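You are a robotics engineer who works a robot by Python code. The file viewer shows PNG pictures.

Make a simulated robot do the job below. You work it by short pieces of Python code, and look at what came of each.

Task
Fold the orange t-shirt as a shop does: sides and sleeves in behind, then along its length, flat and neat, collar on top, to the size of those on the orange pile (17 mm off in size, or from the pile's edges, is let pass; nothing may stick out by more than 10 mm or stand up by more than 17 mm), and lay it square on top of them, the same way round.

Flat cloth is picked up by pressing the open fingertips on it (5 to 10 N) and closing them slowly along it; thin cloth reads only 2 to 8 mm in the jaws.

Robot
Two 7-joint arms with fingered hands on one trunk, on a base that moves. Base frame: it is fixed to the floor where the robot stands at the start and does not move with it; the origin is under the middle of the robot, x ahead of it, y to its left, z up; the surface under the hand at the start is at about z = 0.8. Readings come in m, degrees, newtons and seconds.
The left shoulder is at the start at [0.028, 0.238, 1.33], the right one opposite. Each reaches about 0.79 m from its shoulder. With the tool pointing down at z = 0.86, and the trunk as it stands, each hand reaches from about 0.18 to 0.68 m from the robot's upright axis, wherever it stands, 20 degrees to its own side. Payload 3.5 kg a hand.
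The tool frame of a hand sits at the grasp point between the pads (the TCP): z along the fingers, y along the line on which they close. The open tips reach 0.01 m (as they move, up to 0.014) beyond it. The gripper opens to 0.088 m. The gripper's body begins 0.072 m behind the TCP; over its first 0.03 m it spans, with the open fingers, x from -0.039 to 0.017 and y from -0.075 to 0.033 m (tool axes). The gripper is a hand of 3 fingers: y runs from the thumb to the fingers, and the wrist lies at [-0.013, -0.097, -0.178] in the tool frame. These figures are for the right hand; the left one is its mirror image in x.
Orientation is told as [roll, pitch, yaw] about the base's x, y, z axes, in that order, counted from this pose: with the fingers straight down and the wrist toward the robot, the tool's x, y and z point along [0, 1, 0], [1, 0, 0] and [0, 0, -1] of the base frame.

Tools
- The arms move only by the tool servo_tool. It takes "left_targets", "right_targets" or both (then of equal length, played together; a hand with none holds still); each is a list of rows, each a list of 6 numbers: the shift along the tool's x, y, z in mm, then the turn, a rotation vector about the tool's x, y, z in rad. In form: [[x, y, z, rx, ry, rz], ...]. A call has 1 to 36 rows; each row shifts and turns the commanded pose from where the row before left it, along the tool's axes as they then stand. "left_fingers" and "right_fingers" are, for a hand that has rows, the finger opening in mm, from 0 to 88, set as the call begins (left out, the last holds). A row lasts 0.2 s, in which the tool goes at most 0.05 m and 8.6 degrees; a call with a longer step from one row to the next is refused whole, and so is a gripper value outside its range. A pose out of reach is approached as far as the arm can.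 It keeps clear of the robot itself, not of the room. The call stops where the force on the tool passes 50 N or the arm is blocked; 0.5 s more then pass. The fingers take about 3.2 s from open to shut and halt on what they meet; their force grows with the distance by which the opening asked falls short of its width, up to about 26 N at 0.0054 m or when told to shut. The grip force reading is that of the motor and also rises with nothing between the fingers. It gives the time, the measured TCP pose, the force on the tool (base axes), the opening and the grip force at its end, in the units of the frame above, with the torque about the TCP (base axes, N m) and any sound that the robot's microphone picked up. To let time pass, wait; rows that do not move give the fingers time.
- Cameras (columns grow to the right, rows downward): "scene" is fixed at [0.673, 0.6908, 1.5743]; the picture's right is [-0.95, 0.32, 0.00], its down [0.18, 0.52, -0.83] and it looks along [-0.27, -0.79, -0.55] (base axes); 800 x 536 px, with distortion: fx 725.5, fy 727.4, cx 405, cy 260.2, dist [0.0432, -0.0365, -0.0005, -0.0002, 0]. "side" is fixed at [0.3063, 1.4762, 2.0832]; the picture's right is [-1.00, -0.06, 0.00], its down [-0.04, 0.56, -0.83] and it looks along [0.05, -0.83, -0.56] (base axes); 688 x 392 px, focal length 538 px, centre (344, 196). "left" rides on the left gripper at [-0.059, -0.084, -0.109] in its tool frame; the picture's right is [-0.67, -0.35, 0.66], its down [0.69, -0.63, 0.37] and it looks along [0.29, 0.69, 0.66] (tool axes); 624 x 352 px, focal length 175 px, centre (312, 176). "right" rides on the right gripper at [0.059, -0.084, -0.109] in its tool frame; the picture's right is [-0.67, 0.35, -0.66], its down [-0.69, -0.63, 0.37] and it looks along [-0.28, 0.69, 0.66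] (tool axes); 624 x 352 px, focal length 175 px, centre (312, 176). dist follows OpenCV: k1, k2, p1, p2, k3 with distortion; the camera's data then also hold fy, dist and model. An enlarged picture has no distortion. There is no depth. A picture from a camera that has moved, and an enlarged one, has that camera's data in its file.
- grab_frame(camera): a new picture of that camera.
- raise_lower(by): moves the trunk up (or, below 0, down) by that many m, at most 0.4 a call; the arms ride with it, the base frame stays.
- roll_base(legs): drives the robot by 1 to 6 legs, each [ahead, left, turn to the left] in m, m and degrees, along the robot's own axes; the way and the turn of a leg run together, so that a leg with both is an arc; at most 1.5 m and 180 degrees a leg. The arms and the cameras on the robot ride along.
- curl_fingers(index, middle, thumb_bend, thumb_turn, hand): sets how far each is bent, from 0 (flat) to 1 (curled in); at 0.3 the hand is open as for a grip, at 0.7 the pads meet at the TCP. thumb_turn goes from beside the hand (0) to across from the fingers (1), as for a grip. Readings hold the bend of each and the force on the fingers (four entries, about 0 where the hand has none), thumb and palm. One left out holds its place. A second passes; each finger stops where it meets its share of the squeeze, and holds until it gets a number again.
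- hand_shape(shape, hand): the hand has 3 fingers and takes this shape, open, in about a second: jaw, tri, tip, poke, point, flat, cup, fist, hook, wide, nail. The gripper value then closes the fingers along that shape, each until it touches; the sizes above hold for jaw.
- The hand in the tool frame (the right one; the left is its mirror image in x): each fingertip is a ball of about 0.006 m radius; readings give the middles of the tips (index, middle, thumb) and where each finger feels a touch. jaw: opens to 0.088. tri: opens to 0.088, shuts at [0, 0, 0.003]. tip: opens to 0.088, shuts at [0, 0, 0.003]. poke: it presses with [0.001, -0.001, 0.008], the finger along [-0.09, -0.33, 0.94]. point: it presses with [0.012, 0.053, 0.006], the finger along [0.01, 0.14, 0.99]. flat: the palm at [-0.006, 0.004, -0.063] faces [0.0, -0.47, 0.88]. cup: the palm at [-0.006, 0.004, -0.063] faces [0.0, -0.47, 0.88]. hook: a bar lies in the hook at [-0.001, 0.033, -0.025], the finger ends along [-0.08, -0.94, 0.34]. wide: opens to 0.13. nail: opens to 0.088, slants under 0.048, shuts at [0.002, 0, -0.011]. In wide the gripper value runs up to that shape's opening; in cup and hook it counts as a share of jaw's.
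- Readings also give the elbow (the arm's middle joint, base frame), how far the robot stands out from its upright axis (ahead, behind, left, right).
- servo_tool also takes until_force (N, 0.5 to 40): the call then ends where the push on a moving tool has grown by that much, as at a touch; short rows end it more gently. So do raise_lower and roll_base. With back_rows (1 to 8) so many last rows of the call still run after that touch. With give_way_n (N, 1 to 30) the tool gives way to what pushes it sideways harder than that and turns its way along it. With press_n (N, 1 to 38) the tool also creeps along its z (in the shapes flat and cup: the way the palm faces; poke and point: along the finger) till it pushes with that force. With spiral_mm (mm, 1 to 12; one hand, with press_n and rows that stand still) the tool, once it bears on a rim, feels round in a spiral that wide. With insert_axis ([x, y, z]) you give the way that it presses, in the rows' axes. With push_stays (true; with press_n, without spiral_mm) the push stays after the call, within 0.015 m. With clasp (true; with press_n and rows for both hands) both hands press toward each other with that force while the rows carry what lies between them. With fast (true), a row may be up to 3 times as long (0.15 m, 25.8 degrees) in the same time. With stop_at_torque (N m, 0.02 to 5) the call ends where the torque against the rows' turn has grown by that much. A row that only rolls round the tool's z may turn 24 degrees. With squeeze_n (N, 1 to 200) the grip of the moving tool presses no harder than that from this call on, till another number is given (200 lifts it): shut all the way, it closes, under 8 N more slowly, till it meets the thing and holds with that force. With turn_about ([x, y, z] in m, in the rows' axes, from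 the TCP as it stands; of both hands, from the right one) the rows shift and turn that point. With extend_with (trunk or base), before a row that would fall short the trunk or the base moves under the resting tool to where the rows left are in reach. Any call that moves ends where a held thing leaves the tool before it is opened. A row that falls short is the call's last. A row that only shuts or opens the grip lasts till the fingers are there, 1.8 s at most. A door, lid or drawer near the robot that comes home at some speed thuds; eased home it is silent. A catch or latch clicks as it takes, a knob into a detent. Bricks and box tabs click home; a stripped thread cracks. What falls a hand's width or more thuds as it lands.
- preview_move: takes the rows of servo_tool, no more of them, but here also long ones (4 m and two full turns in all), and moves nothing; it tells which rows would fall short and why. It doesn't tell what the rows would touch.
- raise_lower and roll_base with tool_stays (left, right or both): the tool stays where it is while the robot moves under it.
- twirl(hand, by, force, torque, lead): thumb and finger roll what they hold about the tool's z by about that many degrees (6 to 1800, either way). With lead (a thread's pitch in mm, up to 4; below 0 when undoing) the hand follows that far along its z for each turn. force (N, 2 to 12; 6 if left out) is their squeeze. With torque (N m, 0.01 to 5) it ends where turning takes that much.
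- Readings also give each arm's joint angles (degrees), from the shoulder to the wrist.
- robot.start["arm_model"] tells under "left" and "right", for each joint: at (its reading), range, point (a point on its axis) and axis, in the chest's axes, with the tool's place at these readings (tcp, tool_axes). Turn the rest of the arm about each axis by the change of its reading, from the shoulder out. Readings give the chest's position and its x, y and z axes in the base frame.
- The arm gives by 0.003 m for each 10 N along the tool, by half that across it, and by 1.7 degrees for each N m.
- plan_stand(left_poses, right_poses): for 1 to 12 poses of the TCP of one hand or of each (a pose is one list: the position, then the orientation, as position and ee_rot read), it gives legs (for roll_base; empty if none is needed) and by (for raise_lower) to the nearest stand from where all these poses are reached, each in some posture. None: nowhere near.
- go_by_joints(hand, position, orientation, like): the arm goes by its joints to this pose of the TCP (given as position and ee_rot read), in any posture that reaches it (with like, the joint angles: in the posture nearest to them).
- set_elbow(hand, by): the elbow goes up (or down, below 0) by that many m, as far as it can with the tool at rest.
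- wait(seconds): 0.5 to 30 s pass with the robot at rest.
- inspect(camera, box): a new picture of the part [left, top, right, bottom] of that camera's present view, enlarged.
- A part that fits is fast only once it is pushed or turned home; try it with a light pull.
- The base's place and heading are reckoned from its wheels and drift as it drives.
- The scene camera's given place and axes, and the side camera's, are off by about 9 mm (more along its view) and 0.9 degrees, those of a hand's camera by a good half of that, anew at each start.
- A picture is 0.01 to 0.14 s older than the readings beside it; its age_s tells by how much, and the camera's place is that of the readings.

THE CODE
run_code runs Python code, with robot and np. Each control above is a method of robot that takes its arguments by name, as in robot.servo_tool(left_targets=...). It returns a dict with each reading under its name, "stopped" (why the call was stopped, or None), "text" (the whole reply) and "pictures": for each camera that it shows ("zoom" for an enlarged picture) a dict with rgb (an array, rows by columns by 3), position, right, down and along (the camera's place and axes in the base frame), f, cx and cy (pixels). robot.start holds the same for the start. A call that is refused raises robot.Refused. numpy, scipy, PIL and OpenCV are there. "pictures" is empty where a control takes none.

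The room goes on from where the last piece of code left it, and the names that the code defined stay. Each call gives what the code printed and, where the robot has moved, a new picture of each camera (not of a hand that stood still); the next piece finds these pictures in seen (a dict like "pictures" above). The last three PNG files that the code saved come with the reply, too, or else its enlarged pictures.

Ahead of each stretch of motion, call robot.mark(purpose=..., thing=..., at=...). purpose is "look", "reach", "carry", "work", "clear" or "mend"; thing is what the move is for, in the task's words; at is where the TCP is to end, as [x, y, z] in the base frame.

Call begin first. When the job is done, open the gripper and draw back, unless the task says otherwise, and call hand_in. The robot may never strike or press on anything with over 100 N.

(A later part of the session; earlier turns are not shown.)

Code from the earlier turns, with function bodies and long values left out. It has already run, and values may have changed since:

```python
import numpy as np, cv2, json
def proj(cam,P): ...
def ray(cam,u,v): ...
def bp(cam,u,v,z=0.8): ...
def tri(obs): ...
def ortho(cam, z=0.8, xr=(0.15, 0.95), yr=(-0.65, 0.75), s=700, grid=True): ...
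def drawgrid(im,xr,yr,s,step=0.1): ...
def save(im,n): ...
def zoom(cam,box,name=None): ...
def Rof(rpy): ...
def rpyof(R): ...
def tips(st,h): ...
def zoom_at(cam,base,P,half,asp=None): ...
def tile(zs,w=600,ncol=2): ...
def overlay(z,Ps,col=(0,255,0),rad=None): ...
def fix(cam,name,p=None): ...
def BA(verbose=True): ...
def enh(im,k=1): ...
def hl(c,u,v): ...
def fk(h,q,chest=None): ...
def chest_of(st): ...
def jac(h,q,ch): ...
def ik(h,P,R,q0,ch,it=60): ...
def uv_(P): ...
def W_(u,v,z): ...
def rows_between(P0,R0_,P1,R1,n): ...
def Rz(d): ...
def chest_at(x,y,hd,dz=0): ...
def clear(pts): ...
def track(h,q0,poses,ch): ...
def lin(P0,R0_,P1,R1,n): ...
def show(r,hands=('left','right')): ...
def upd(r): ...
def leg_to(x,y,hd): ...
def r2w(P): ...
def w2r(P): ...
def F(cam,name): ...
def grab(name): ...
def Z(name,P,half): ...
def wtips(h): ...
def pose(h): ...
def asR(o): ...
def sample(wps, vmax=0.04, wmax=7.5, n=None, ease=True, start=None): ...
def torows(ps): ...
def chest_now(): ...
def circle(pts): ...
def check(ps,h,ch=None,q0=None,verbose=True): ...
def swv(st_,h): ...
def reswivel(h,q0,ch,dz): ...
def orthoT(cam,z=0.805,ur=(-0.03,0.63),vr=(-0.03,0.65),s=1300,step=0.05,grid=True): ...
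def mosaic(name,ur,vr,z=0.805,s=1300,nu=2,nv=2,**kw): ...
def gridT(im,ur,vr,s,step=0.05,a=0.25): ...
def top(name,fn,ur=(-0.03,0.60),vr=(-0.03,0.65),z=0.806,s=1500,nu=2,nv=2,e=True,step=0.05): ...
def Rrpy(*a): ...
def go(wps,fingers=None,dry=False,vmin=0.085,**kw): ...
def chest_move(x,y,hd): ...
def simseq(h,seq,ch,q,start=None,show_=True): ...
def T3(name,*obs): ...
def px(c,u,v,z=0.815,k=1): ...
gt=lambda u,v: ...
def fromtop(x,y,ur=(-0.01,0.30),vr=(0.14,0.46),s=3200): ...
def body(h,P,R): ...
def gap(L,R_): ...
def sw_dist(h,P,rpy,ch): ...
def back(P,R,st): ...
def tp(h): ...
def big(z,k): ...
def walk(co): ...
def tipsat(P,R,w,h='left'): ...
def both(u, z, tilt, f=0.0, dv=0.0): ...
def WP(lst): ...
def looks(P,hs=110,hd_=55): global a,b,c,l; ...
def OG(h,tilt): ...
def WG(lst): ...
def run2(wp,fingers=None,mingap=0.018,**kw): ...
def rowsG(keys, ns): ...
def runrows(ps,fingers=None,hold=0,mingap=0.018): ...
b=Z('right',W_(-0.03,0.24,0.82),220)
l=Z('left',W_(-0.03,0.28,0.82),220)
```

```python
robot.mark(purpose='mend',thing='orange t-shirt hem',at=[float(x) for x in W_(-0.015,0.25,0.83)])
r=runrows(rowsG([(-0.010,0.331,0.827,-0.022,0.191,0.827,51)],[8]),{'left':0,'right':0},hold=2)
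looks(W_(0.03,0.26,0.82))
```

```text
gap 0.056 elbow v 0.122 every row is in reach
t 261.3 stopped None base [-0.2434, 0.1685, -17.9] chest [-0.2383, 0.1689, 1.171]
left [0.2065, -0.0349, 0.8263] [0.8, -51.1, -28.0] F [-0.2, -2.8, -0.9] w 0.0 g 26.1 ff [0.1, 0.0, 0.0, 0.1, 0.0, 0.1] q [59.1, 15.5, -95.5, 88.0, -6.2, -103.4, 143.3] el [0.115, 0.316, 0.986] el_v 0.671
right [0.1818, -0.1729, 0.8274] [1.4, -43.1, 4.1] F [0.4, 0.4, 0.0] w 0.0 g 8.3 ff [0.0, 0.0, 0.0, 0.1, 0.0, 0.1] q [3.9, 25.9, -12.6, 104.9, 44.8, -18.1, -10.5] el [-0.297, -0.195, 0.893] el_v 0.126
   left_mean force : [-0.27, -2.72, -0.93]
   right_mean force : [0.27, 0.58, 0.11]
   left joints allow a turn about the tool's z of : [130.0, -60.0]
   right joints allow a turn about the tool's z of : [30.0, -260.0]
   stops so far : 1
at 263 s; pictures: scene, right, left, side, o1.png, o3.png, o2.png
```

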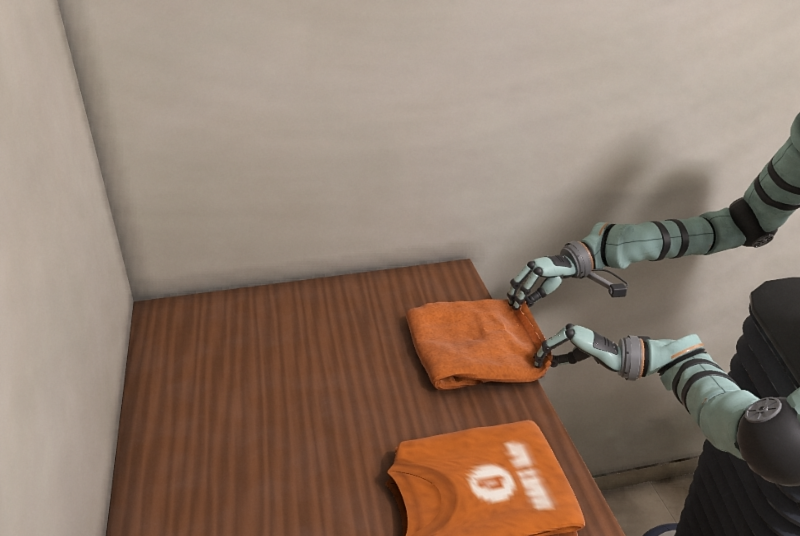

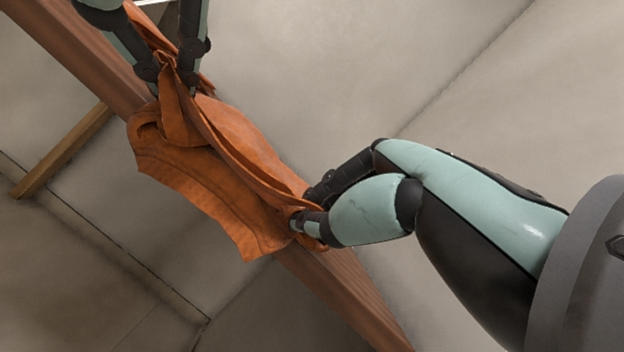

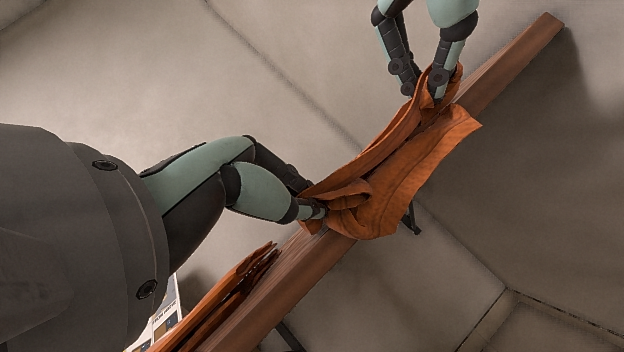

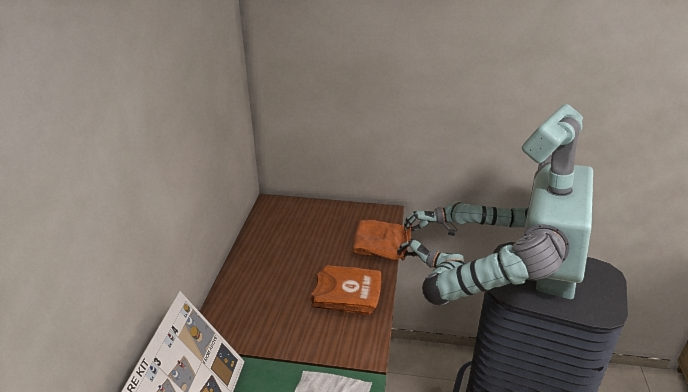

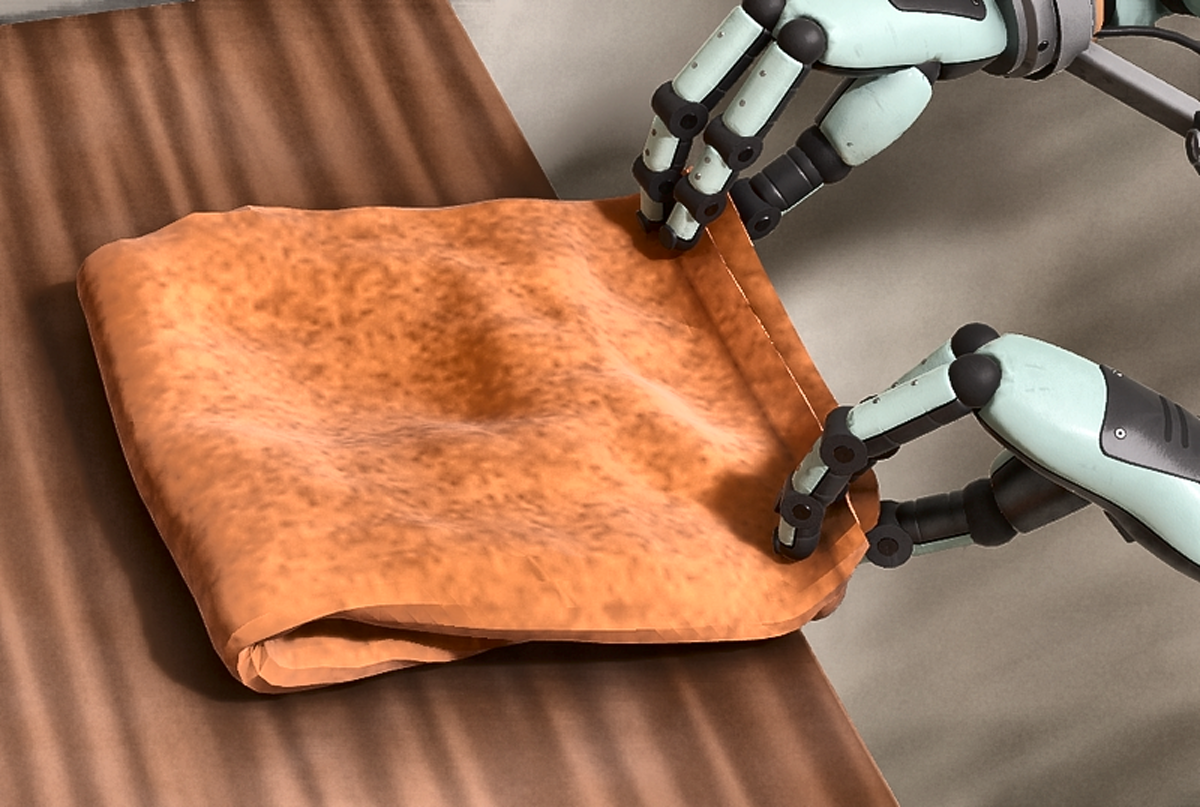

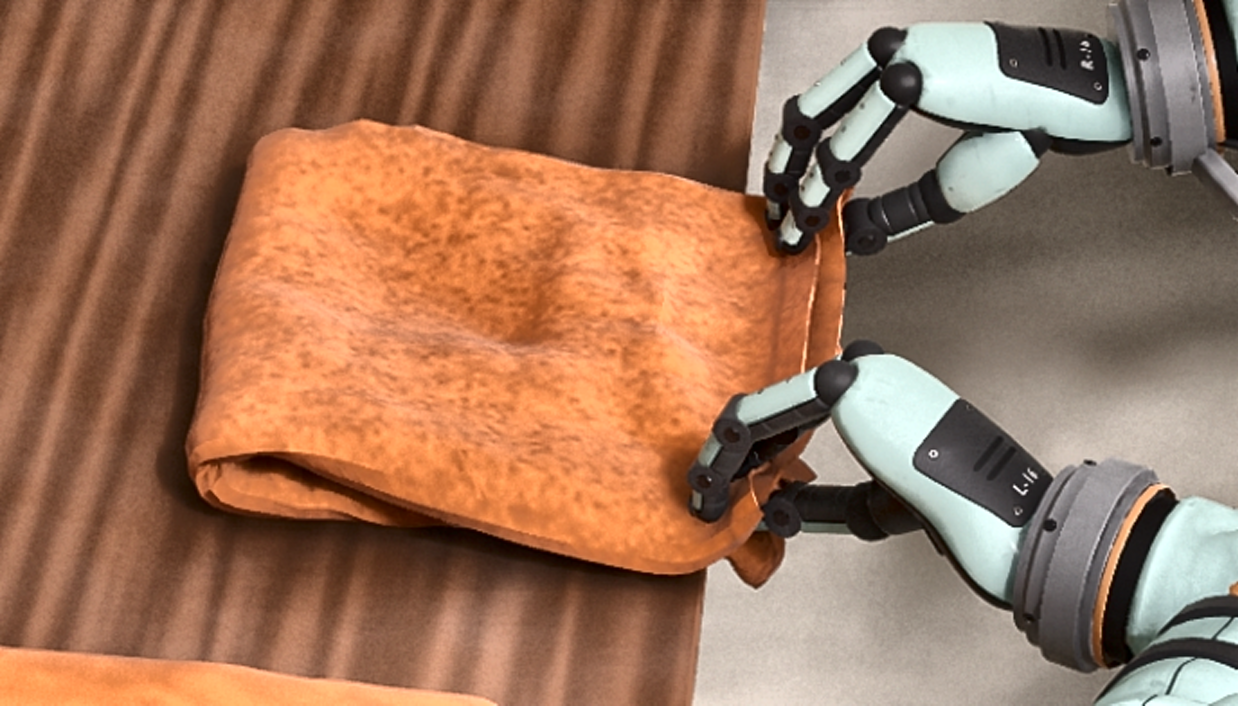

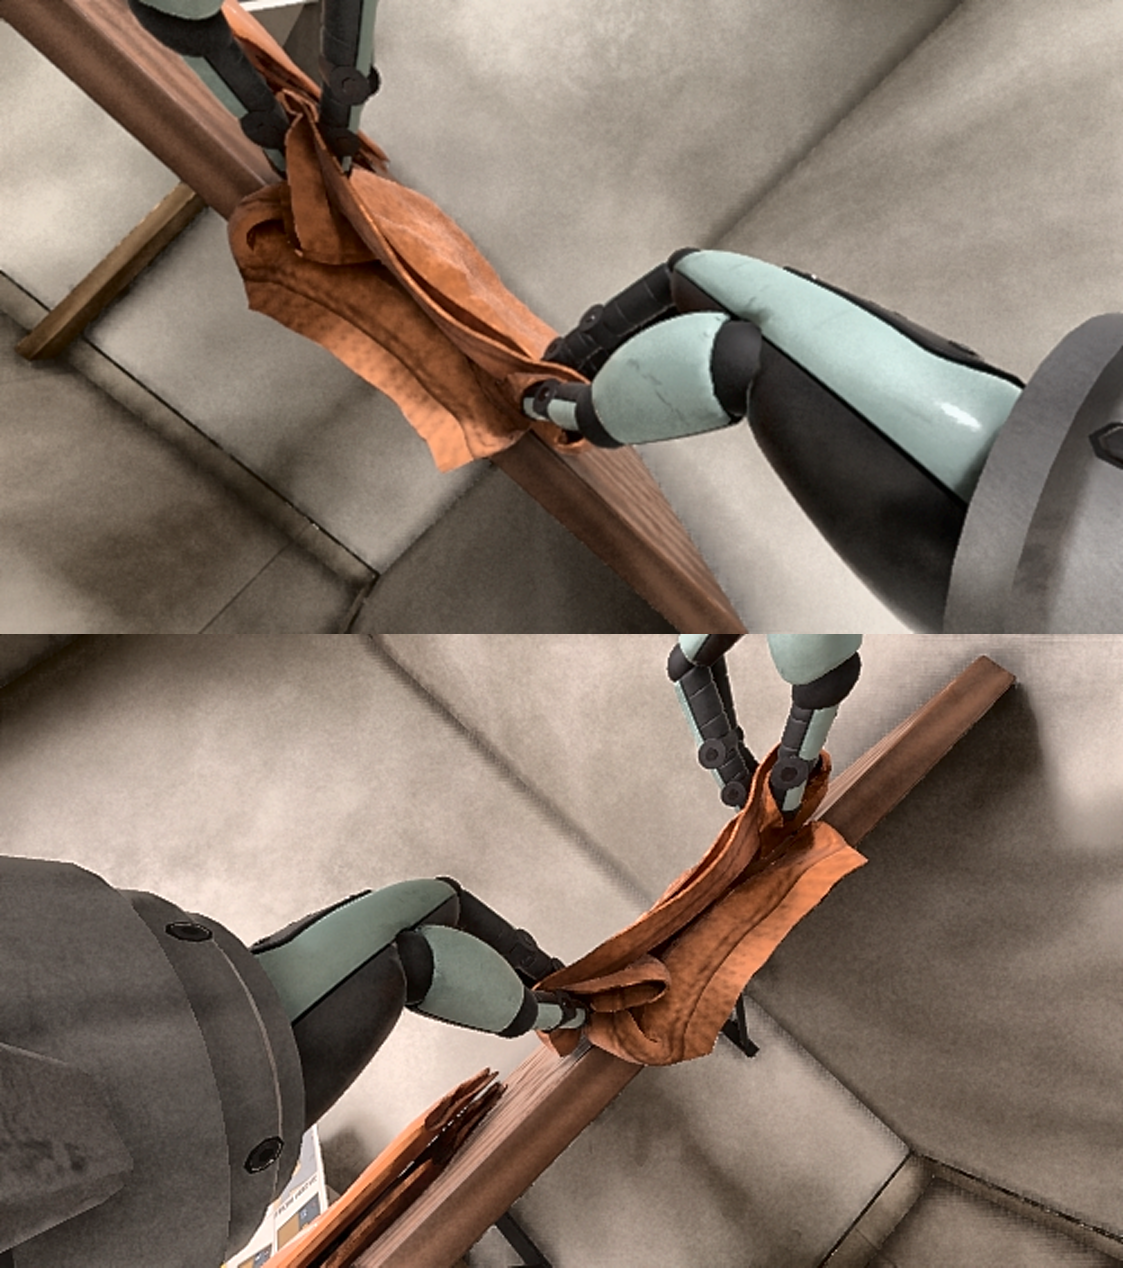

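```python
r=runrows(rowsG([(-0.002,0.327,0.86,-0.012,0.187,0.86,51),(0.006,0.321,0.885,-0.002,0.180,0.885,51)],[3,3]),None,hold=1)
looks(W_(0.03,0.26,0.84))
```

```text
gap 0.056 elbow v 0.123 every row is in reach
t 266.7 stopped None base [-0.2434, 0.1685, -17.9] chest [-0.2381, 0.1688, 1.1715]
left [0.2202, -0.0461, 0.8859] [0.2, -51.1, -27.0] F [1.2, -2.3, 1.1] w 0.0 g 25.9 ff [0.0, 0.0, 0.0, 0.0, 0.1, 0.0] q [64.0, 18.0, -90.2, 95.3, 0.0, -105.0, 137.7] el [0.135, 0.315, 1.013] el_v 0.672
right [0.1993, -0.1858, 0.885] [1.4, -43.1, 4.1] F [0.8, 0.0, -0.1] w 0.0 g 26.6 ff [0.0, 0.1, 0.0, 0.0, 0.0, 0.0] q [8.1, 25.6, -7.3, 110.3, 46.0, -30.9, -2.5] el [-0.275, -0.202, 0.895] el_v 0.121
   left joints allow a turn about the tool's z of : [150.0, -60.0]
   right joints allow a turn about the tool's z of : [30.0, -20.0]
   stops so far : 1
at 267 s; pictures: scene, right, left, side, o1.png, o3.png, o2.png
```

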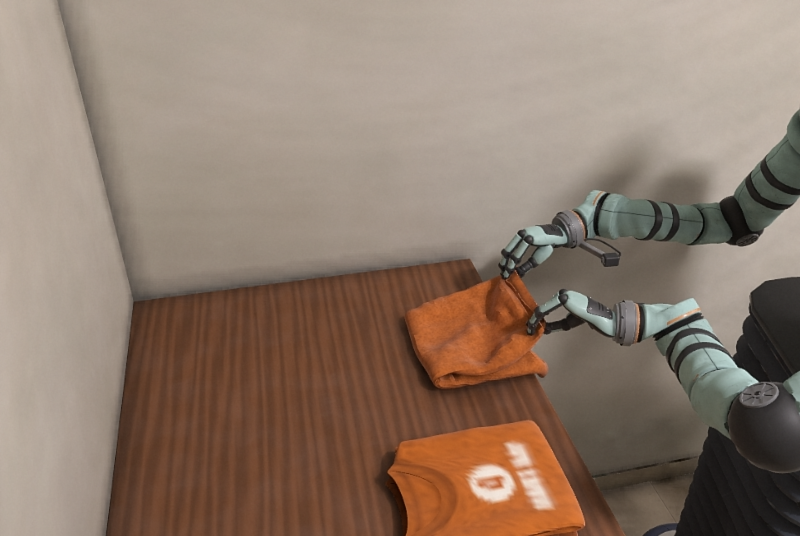

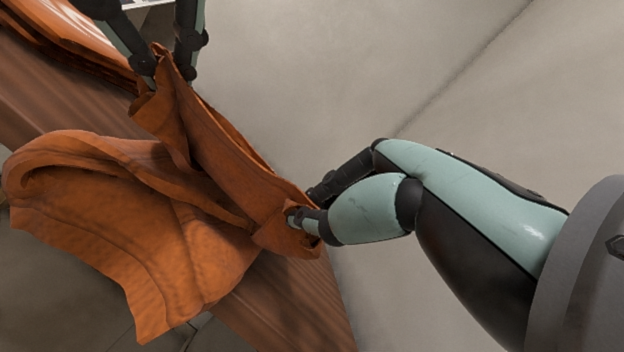

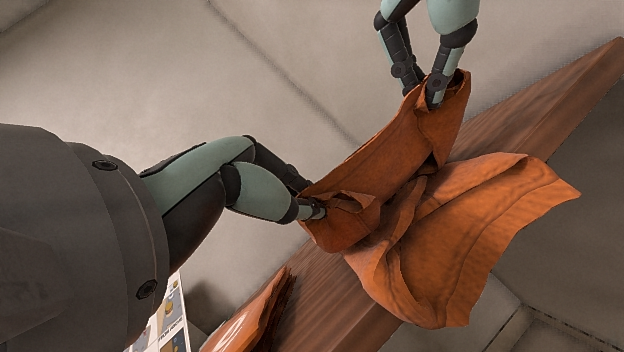

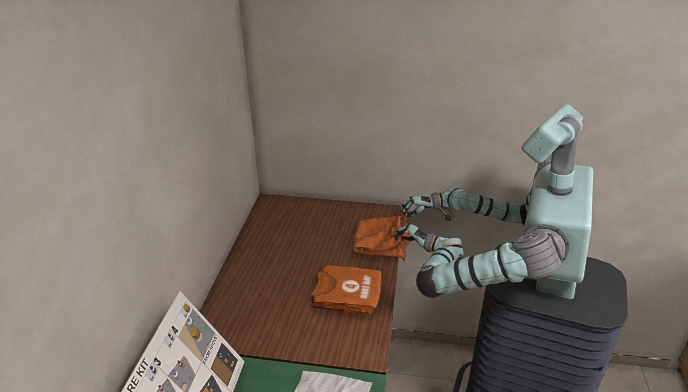

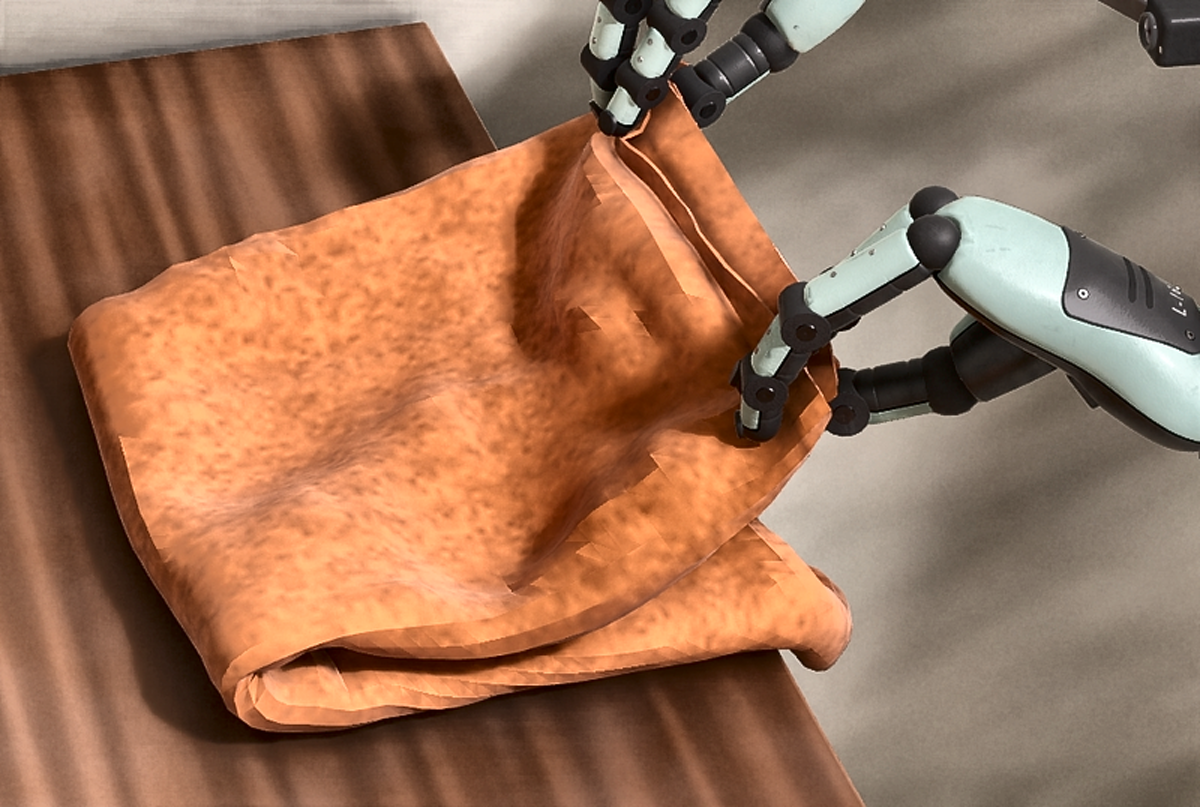

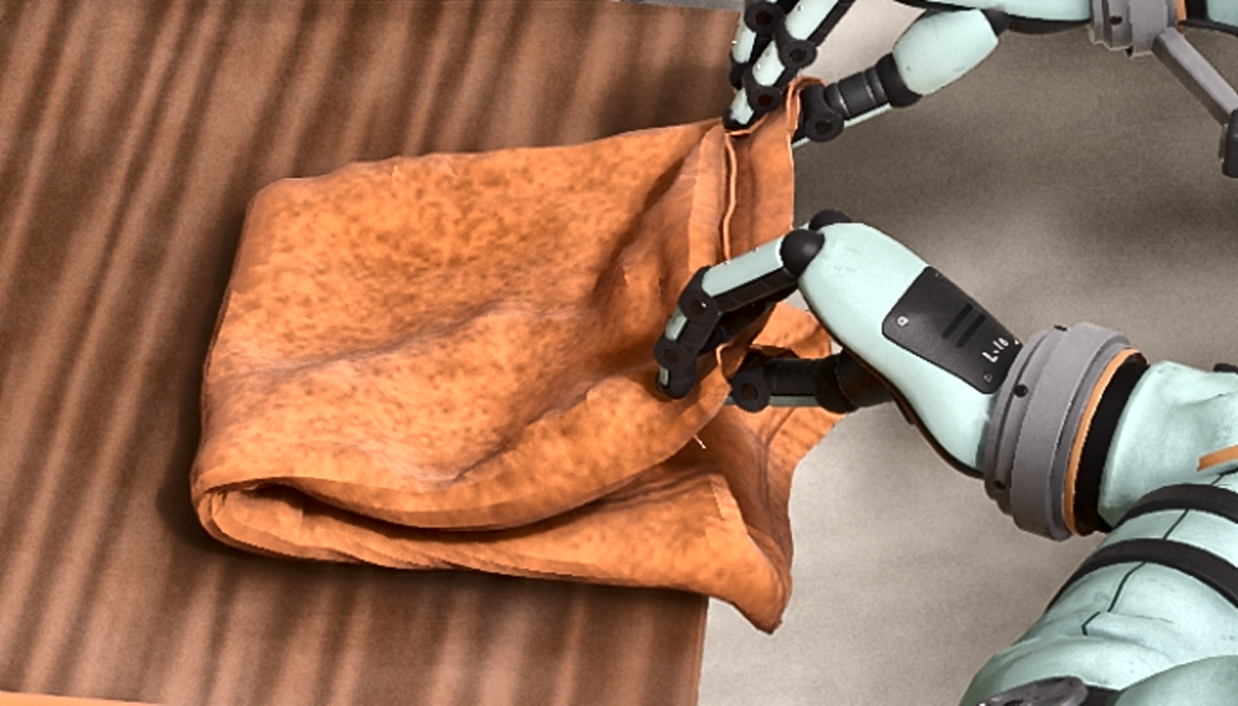

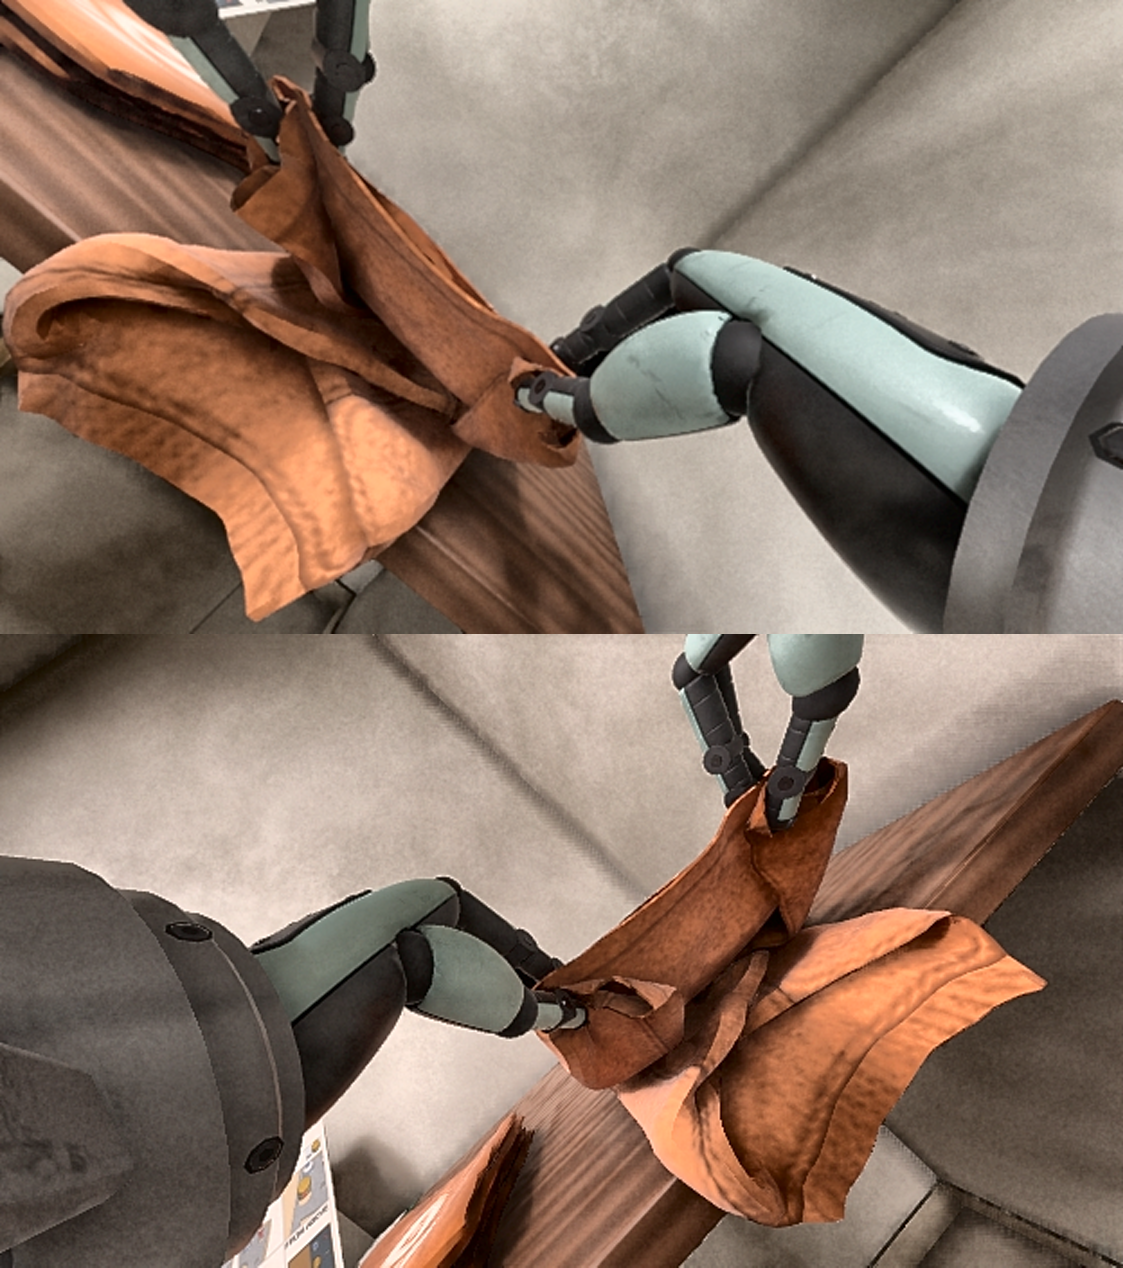

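```python
r=runrows(rowsG([(-0.004,0.321,0.858,-0.011,0.179,0.858,51),(-0.011,0.321,0.833,-0.019,0.179,0.831,51)],[3,3]),None,hold=1)
looks(W_(0.03,0.26,0.82))
```

```text
gap 0.056 elbow v 0.115 every row is in reach
t 268.4 stopped None base [-0.2434, 0.1685, -17.9] chest [-0.2384, 0.1688, 1.1712]
left [0.2035, -0.0439, 0.8325] [1.0, -51.0, -27.6] F [3.3, -2.6, 2.3] w 0.0 g 25.6 ff [0.0, 0.1, 0.1, 0.0, 0.0, 0.0] q [59.6, 14.0, -94.6, 87.5, -4.9, -104.2, 142.4] el [0.113, 0.308, 0.987] el_v 0.663
right [0.1837, -0.1857, 0.8309] [2.0, -43.3, 3.4] F [0.8, 0.2, 1.2] w 0.0 g 25.6 ff [0.0, 0.0, 0.0, 0.0, 0.1, 0.1] q [4.8, 28.3, -12.7, 104.0, 46.4, -17.1, -9.5] el [-0.296, -0.207, 0.898] el_v 0.114
   left joints allow a turn about the tool's z of : [120.0, -60.0]
   right joints allow a turn about the tool's z of : [30.0, -260.0]
   stops so far : 1
at 269 s; pictures: scene, right, left, side, o1.png, o3.png, o2.png
```

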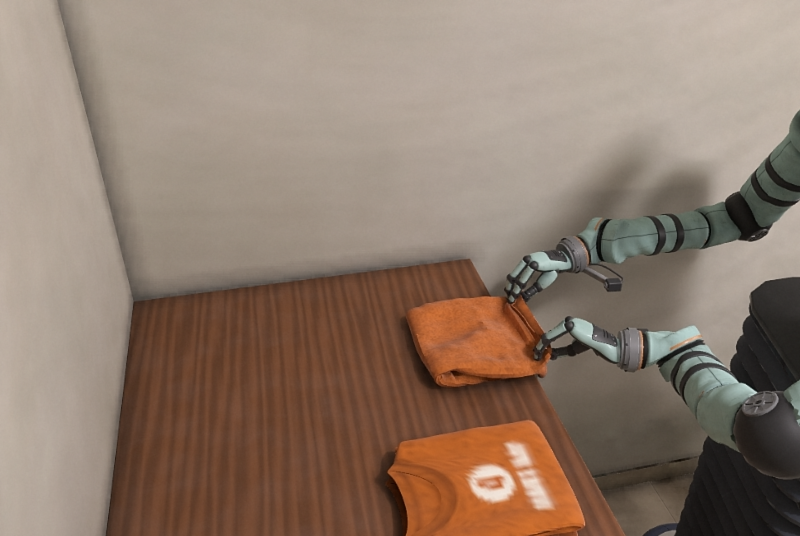

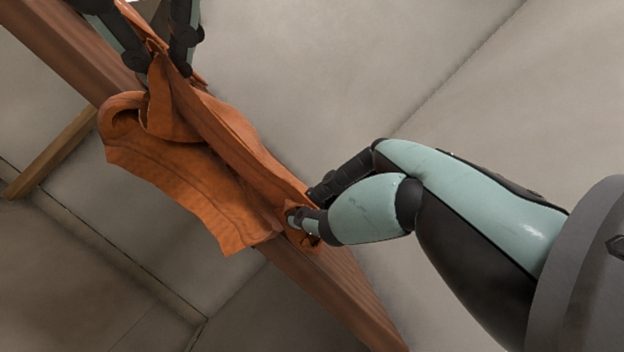

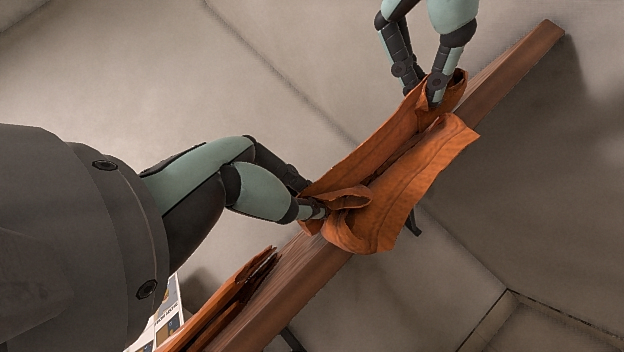

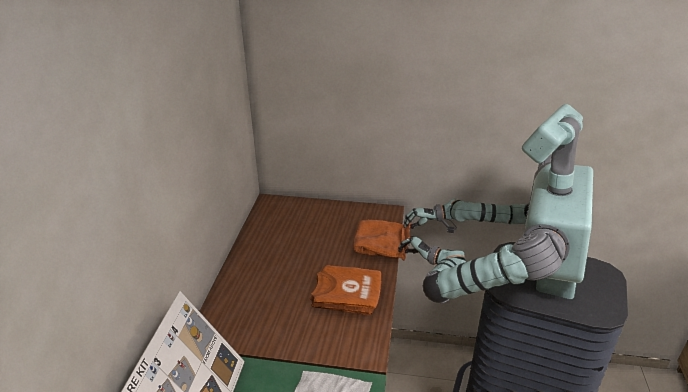

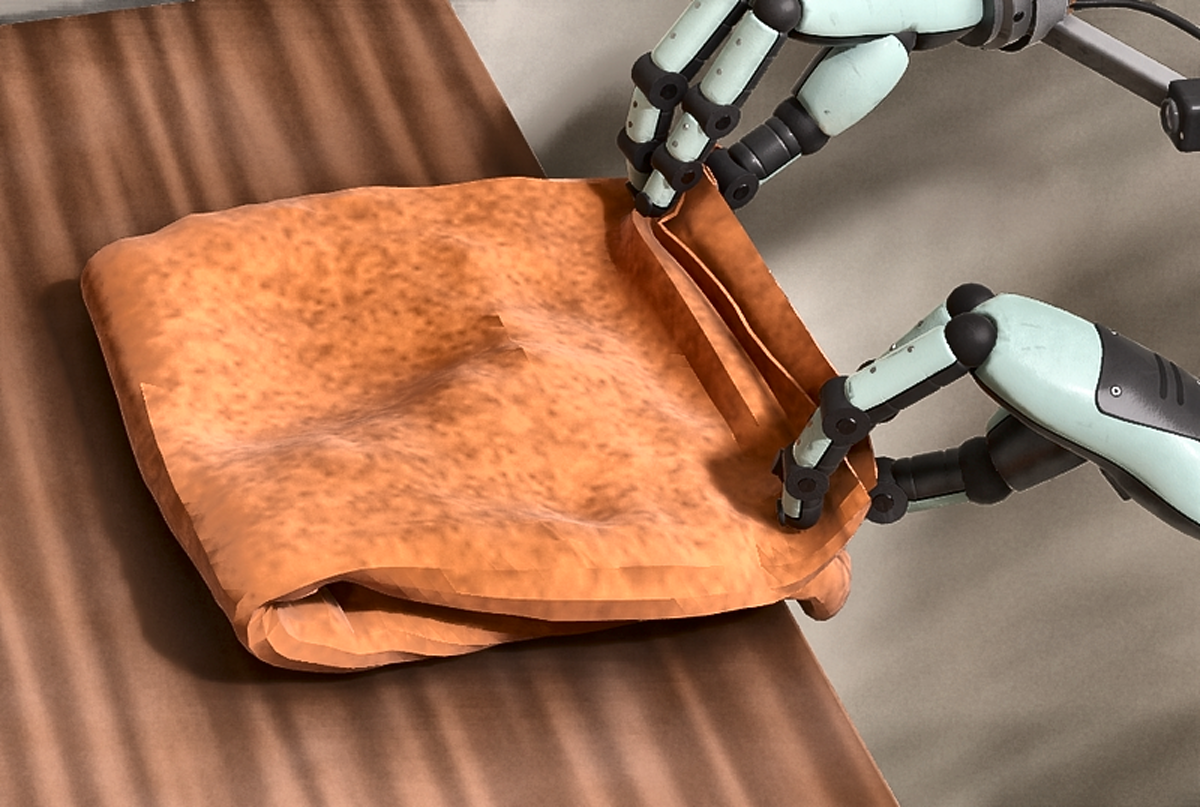

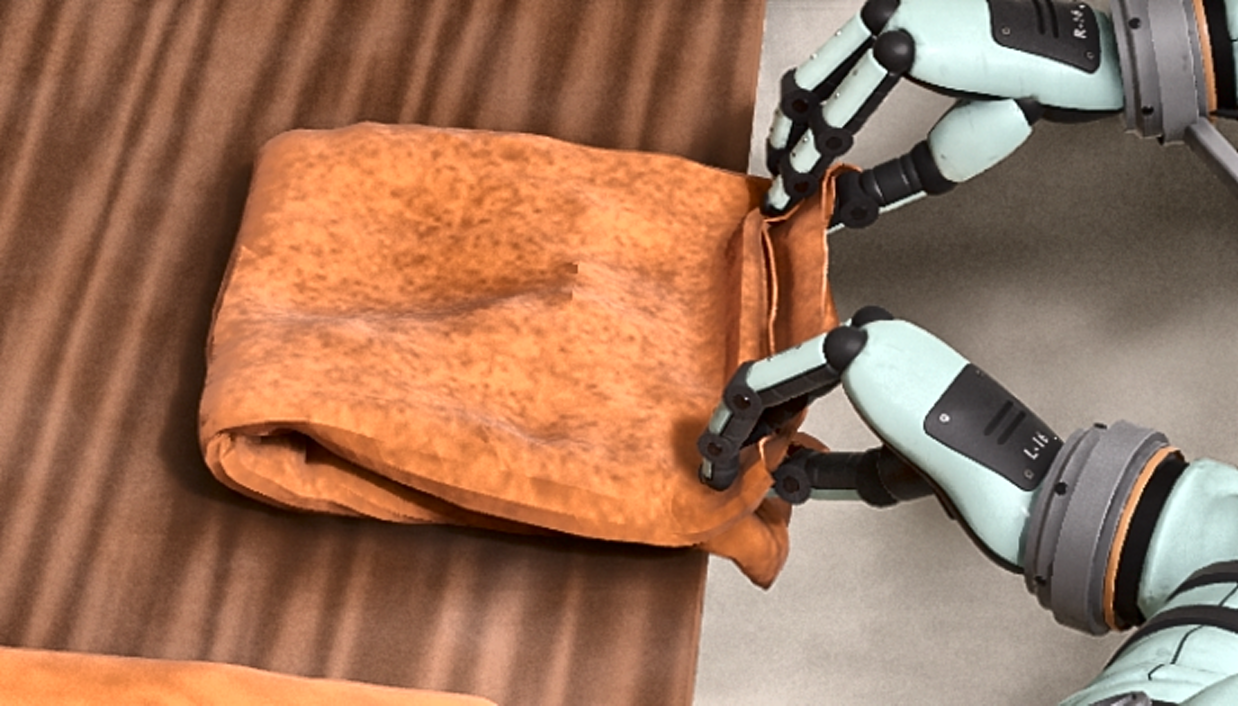

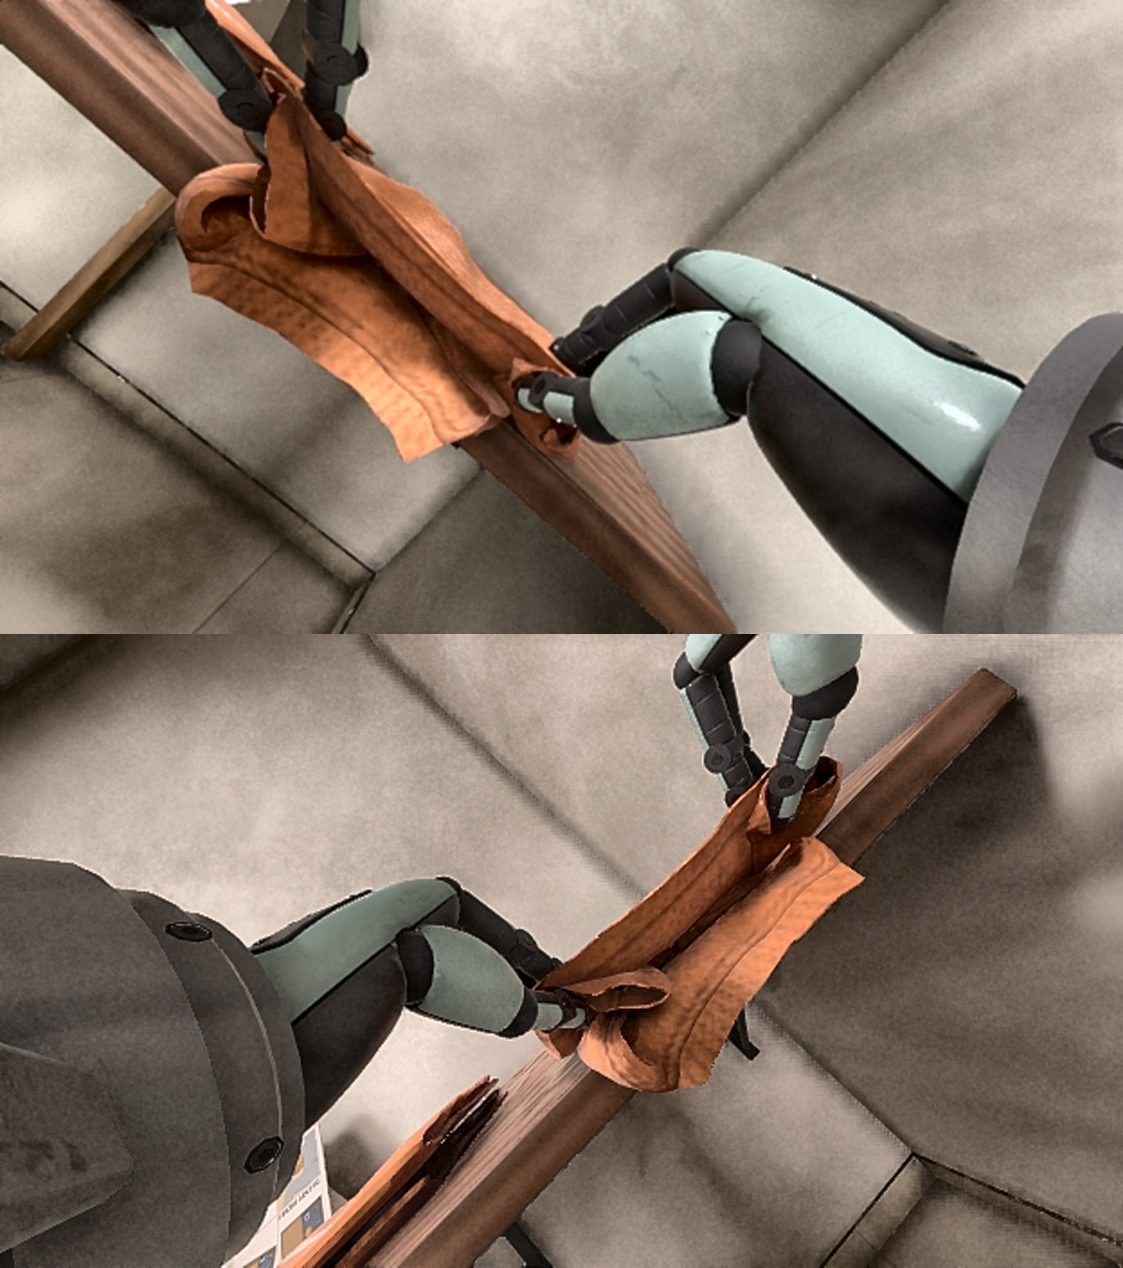

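```python
i1=top('scene',None,ur=(-0.08,0.22),vr=(0.10,0.40),z=0.82,s=2400,step=0.02)
i2=top('side',None,ur=(-0.08,0.22),vr=(0.10,0.40),z=0.82,s=2400,step=0.02)
save(np.hstack([i1,i2]),'o1.png')
a=Z('scene',W_(0.0,0.21,0.83),50); save(big(a,1.5),'o2.png')
```

```text
at 269 s; pictures: o1.png, o2.png
```

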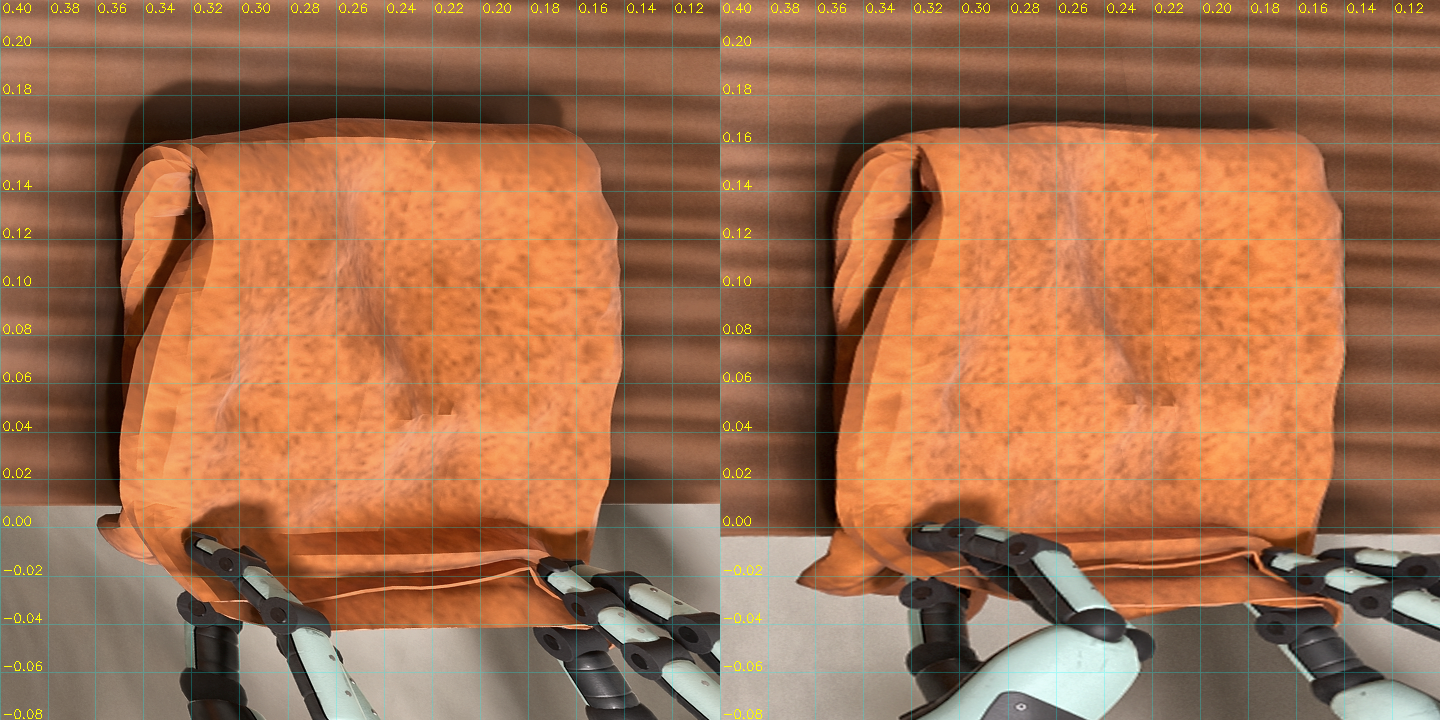

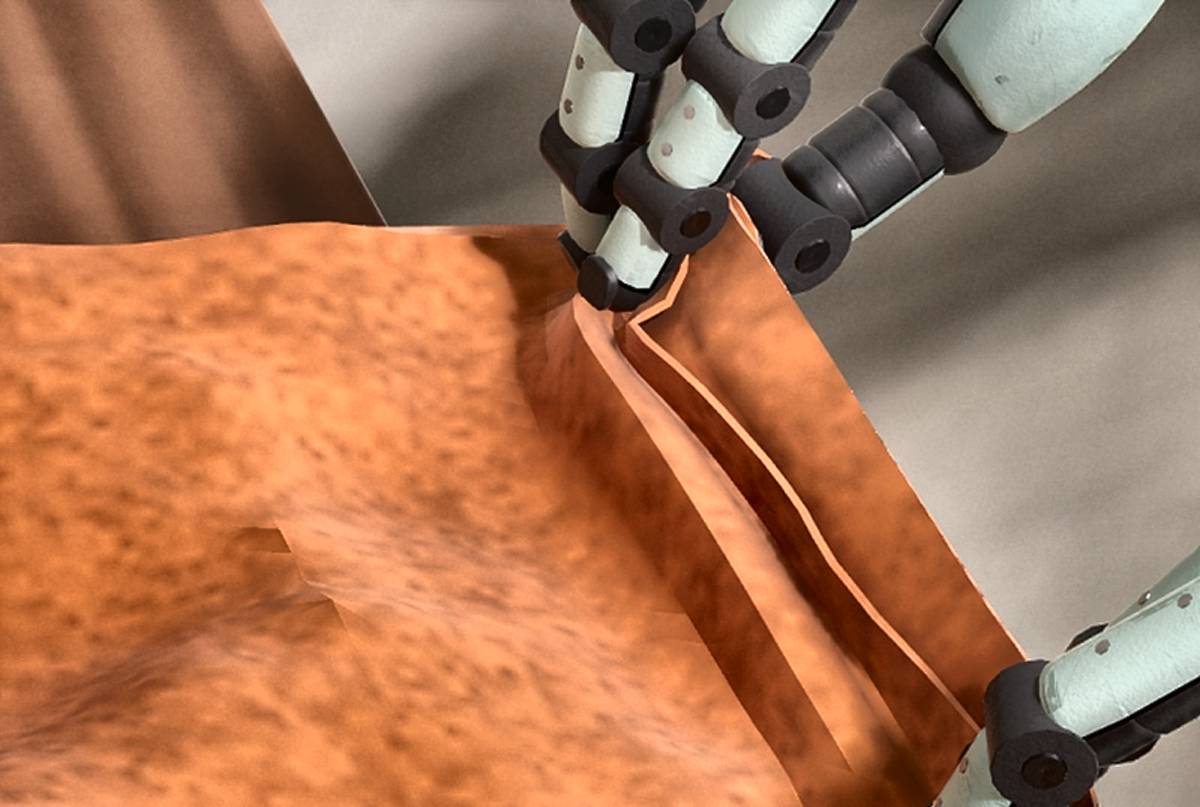

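```python
robot.mark(purpose='clear',thing='orange t-shirt hem',at=[float(x) for x in W_(-0.075,0.25,0.825)])
r=runrows(rowsG([(-0.011,0.321,0.830,-0.019,0.179,0.828,51),(-0.04,0.320,0.826,-0.048,0.182,0.825,51),(-0.078,0.317,0.822,-0.082,0.190,0.822,51)],[3,3,3]),{'left':18,'right':18},hold=0)
looks(W_(0.03,0.26,0.82))
```

```text
gap 0.043 elbow v 0.113 every row is in reach
t 271.1 stopped None base [-0.2434, 0.1685, -17.9] chest [-0.239, 0.169, 1.1718]
left [0.1359, -0.0429, 0.8217] [0.5, -50.6, -27.5] F [2.1, -3.2, 0.5] w 0.0187 g 0.0 ff [0.0, 0.0, 0.1, 0.1, 0.0, 0.1] q [53.2, 9.6, -96.0, 90.7, -5.9, -113.2, 142.5] el [0.083, 0.303, 0.958] el_v 0.655
right [0.1222, -0.1681, 0.8222] [1.5, -43.0, 3.7] F [-0.2, 0.5, 1.8] w 0.0164 g 0.2 ff [0.0, 0.1, 0.0, 0.1, 0.1, 0.0] q [-6.5, 28.9, -12.6, 112.9, 43.7, -14.5, -10.9] el [-0.356, -0.192, 0.903] el_v 0.124
   left joints allow a turn about the tool's z of : [110.0, -50.0]
   right joints allow a turn about the tool's z of : [30.0, -150.0]
   stops so far : 1
at 271 s; pictures: scene, right, left, side, o1.png, o3.png, o2.png
```

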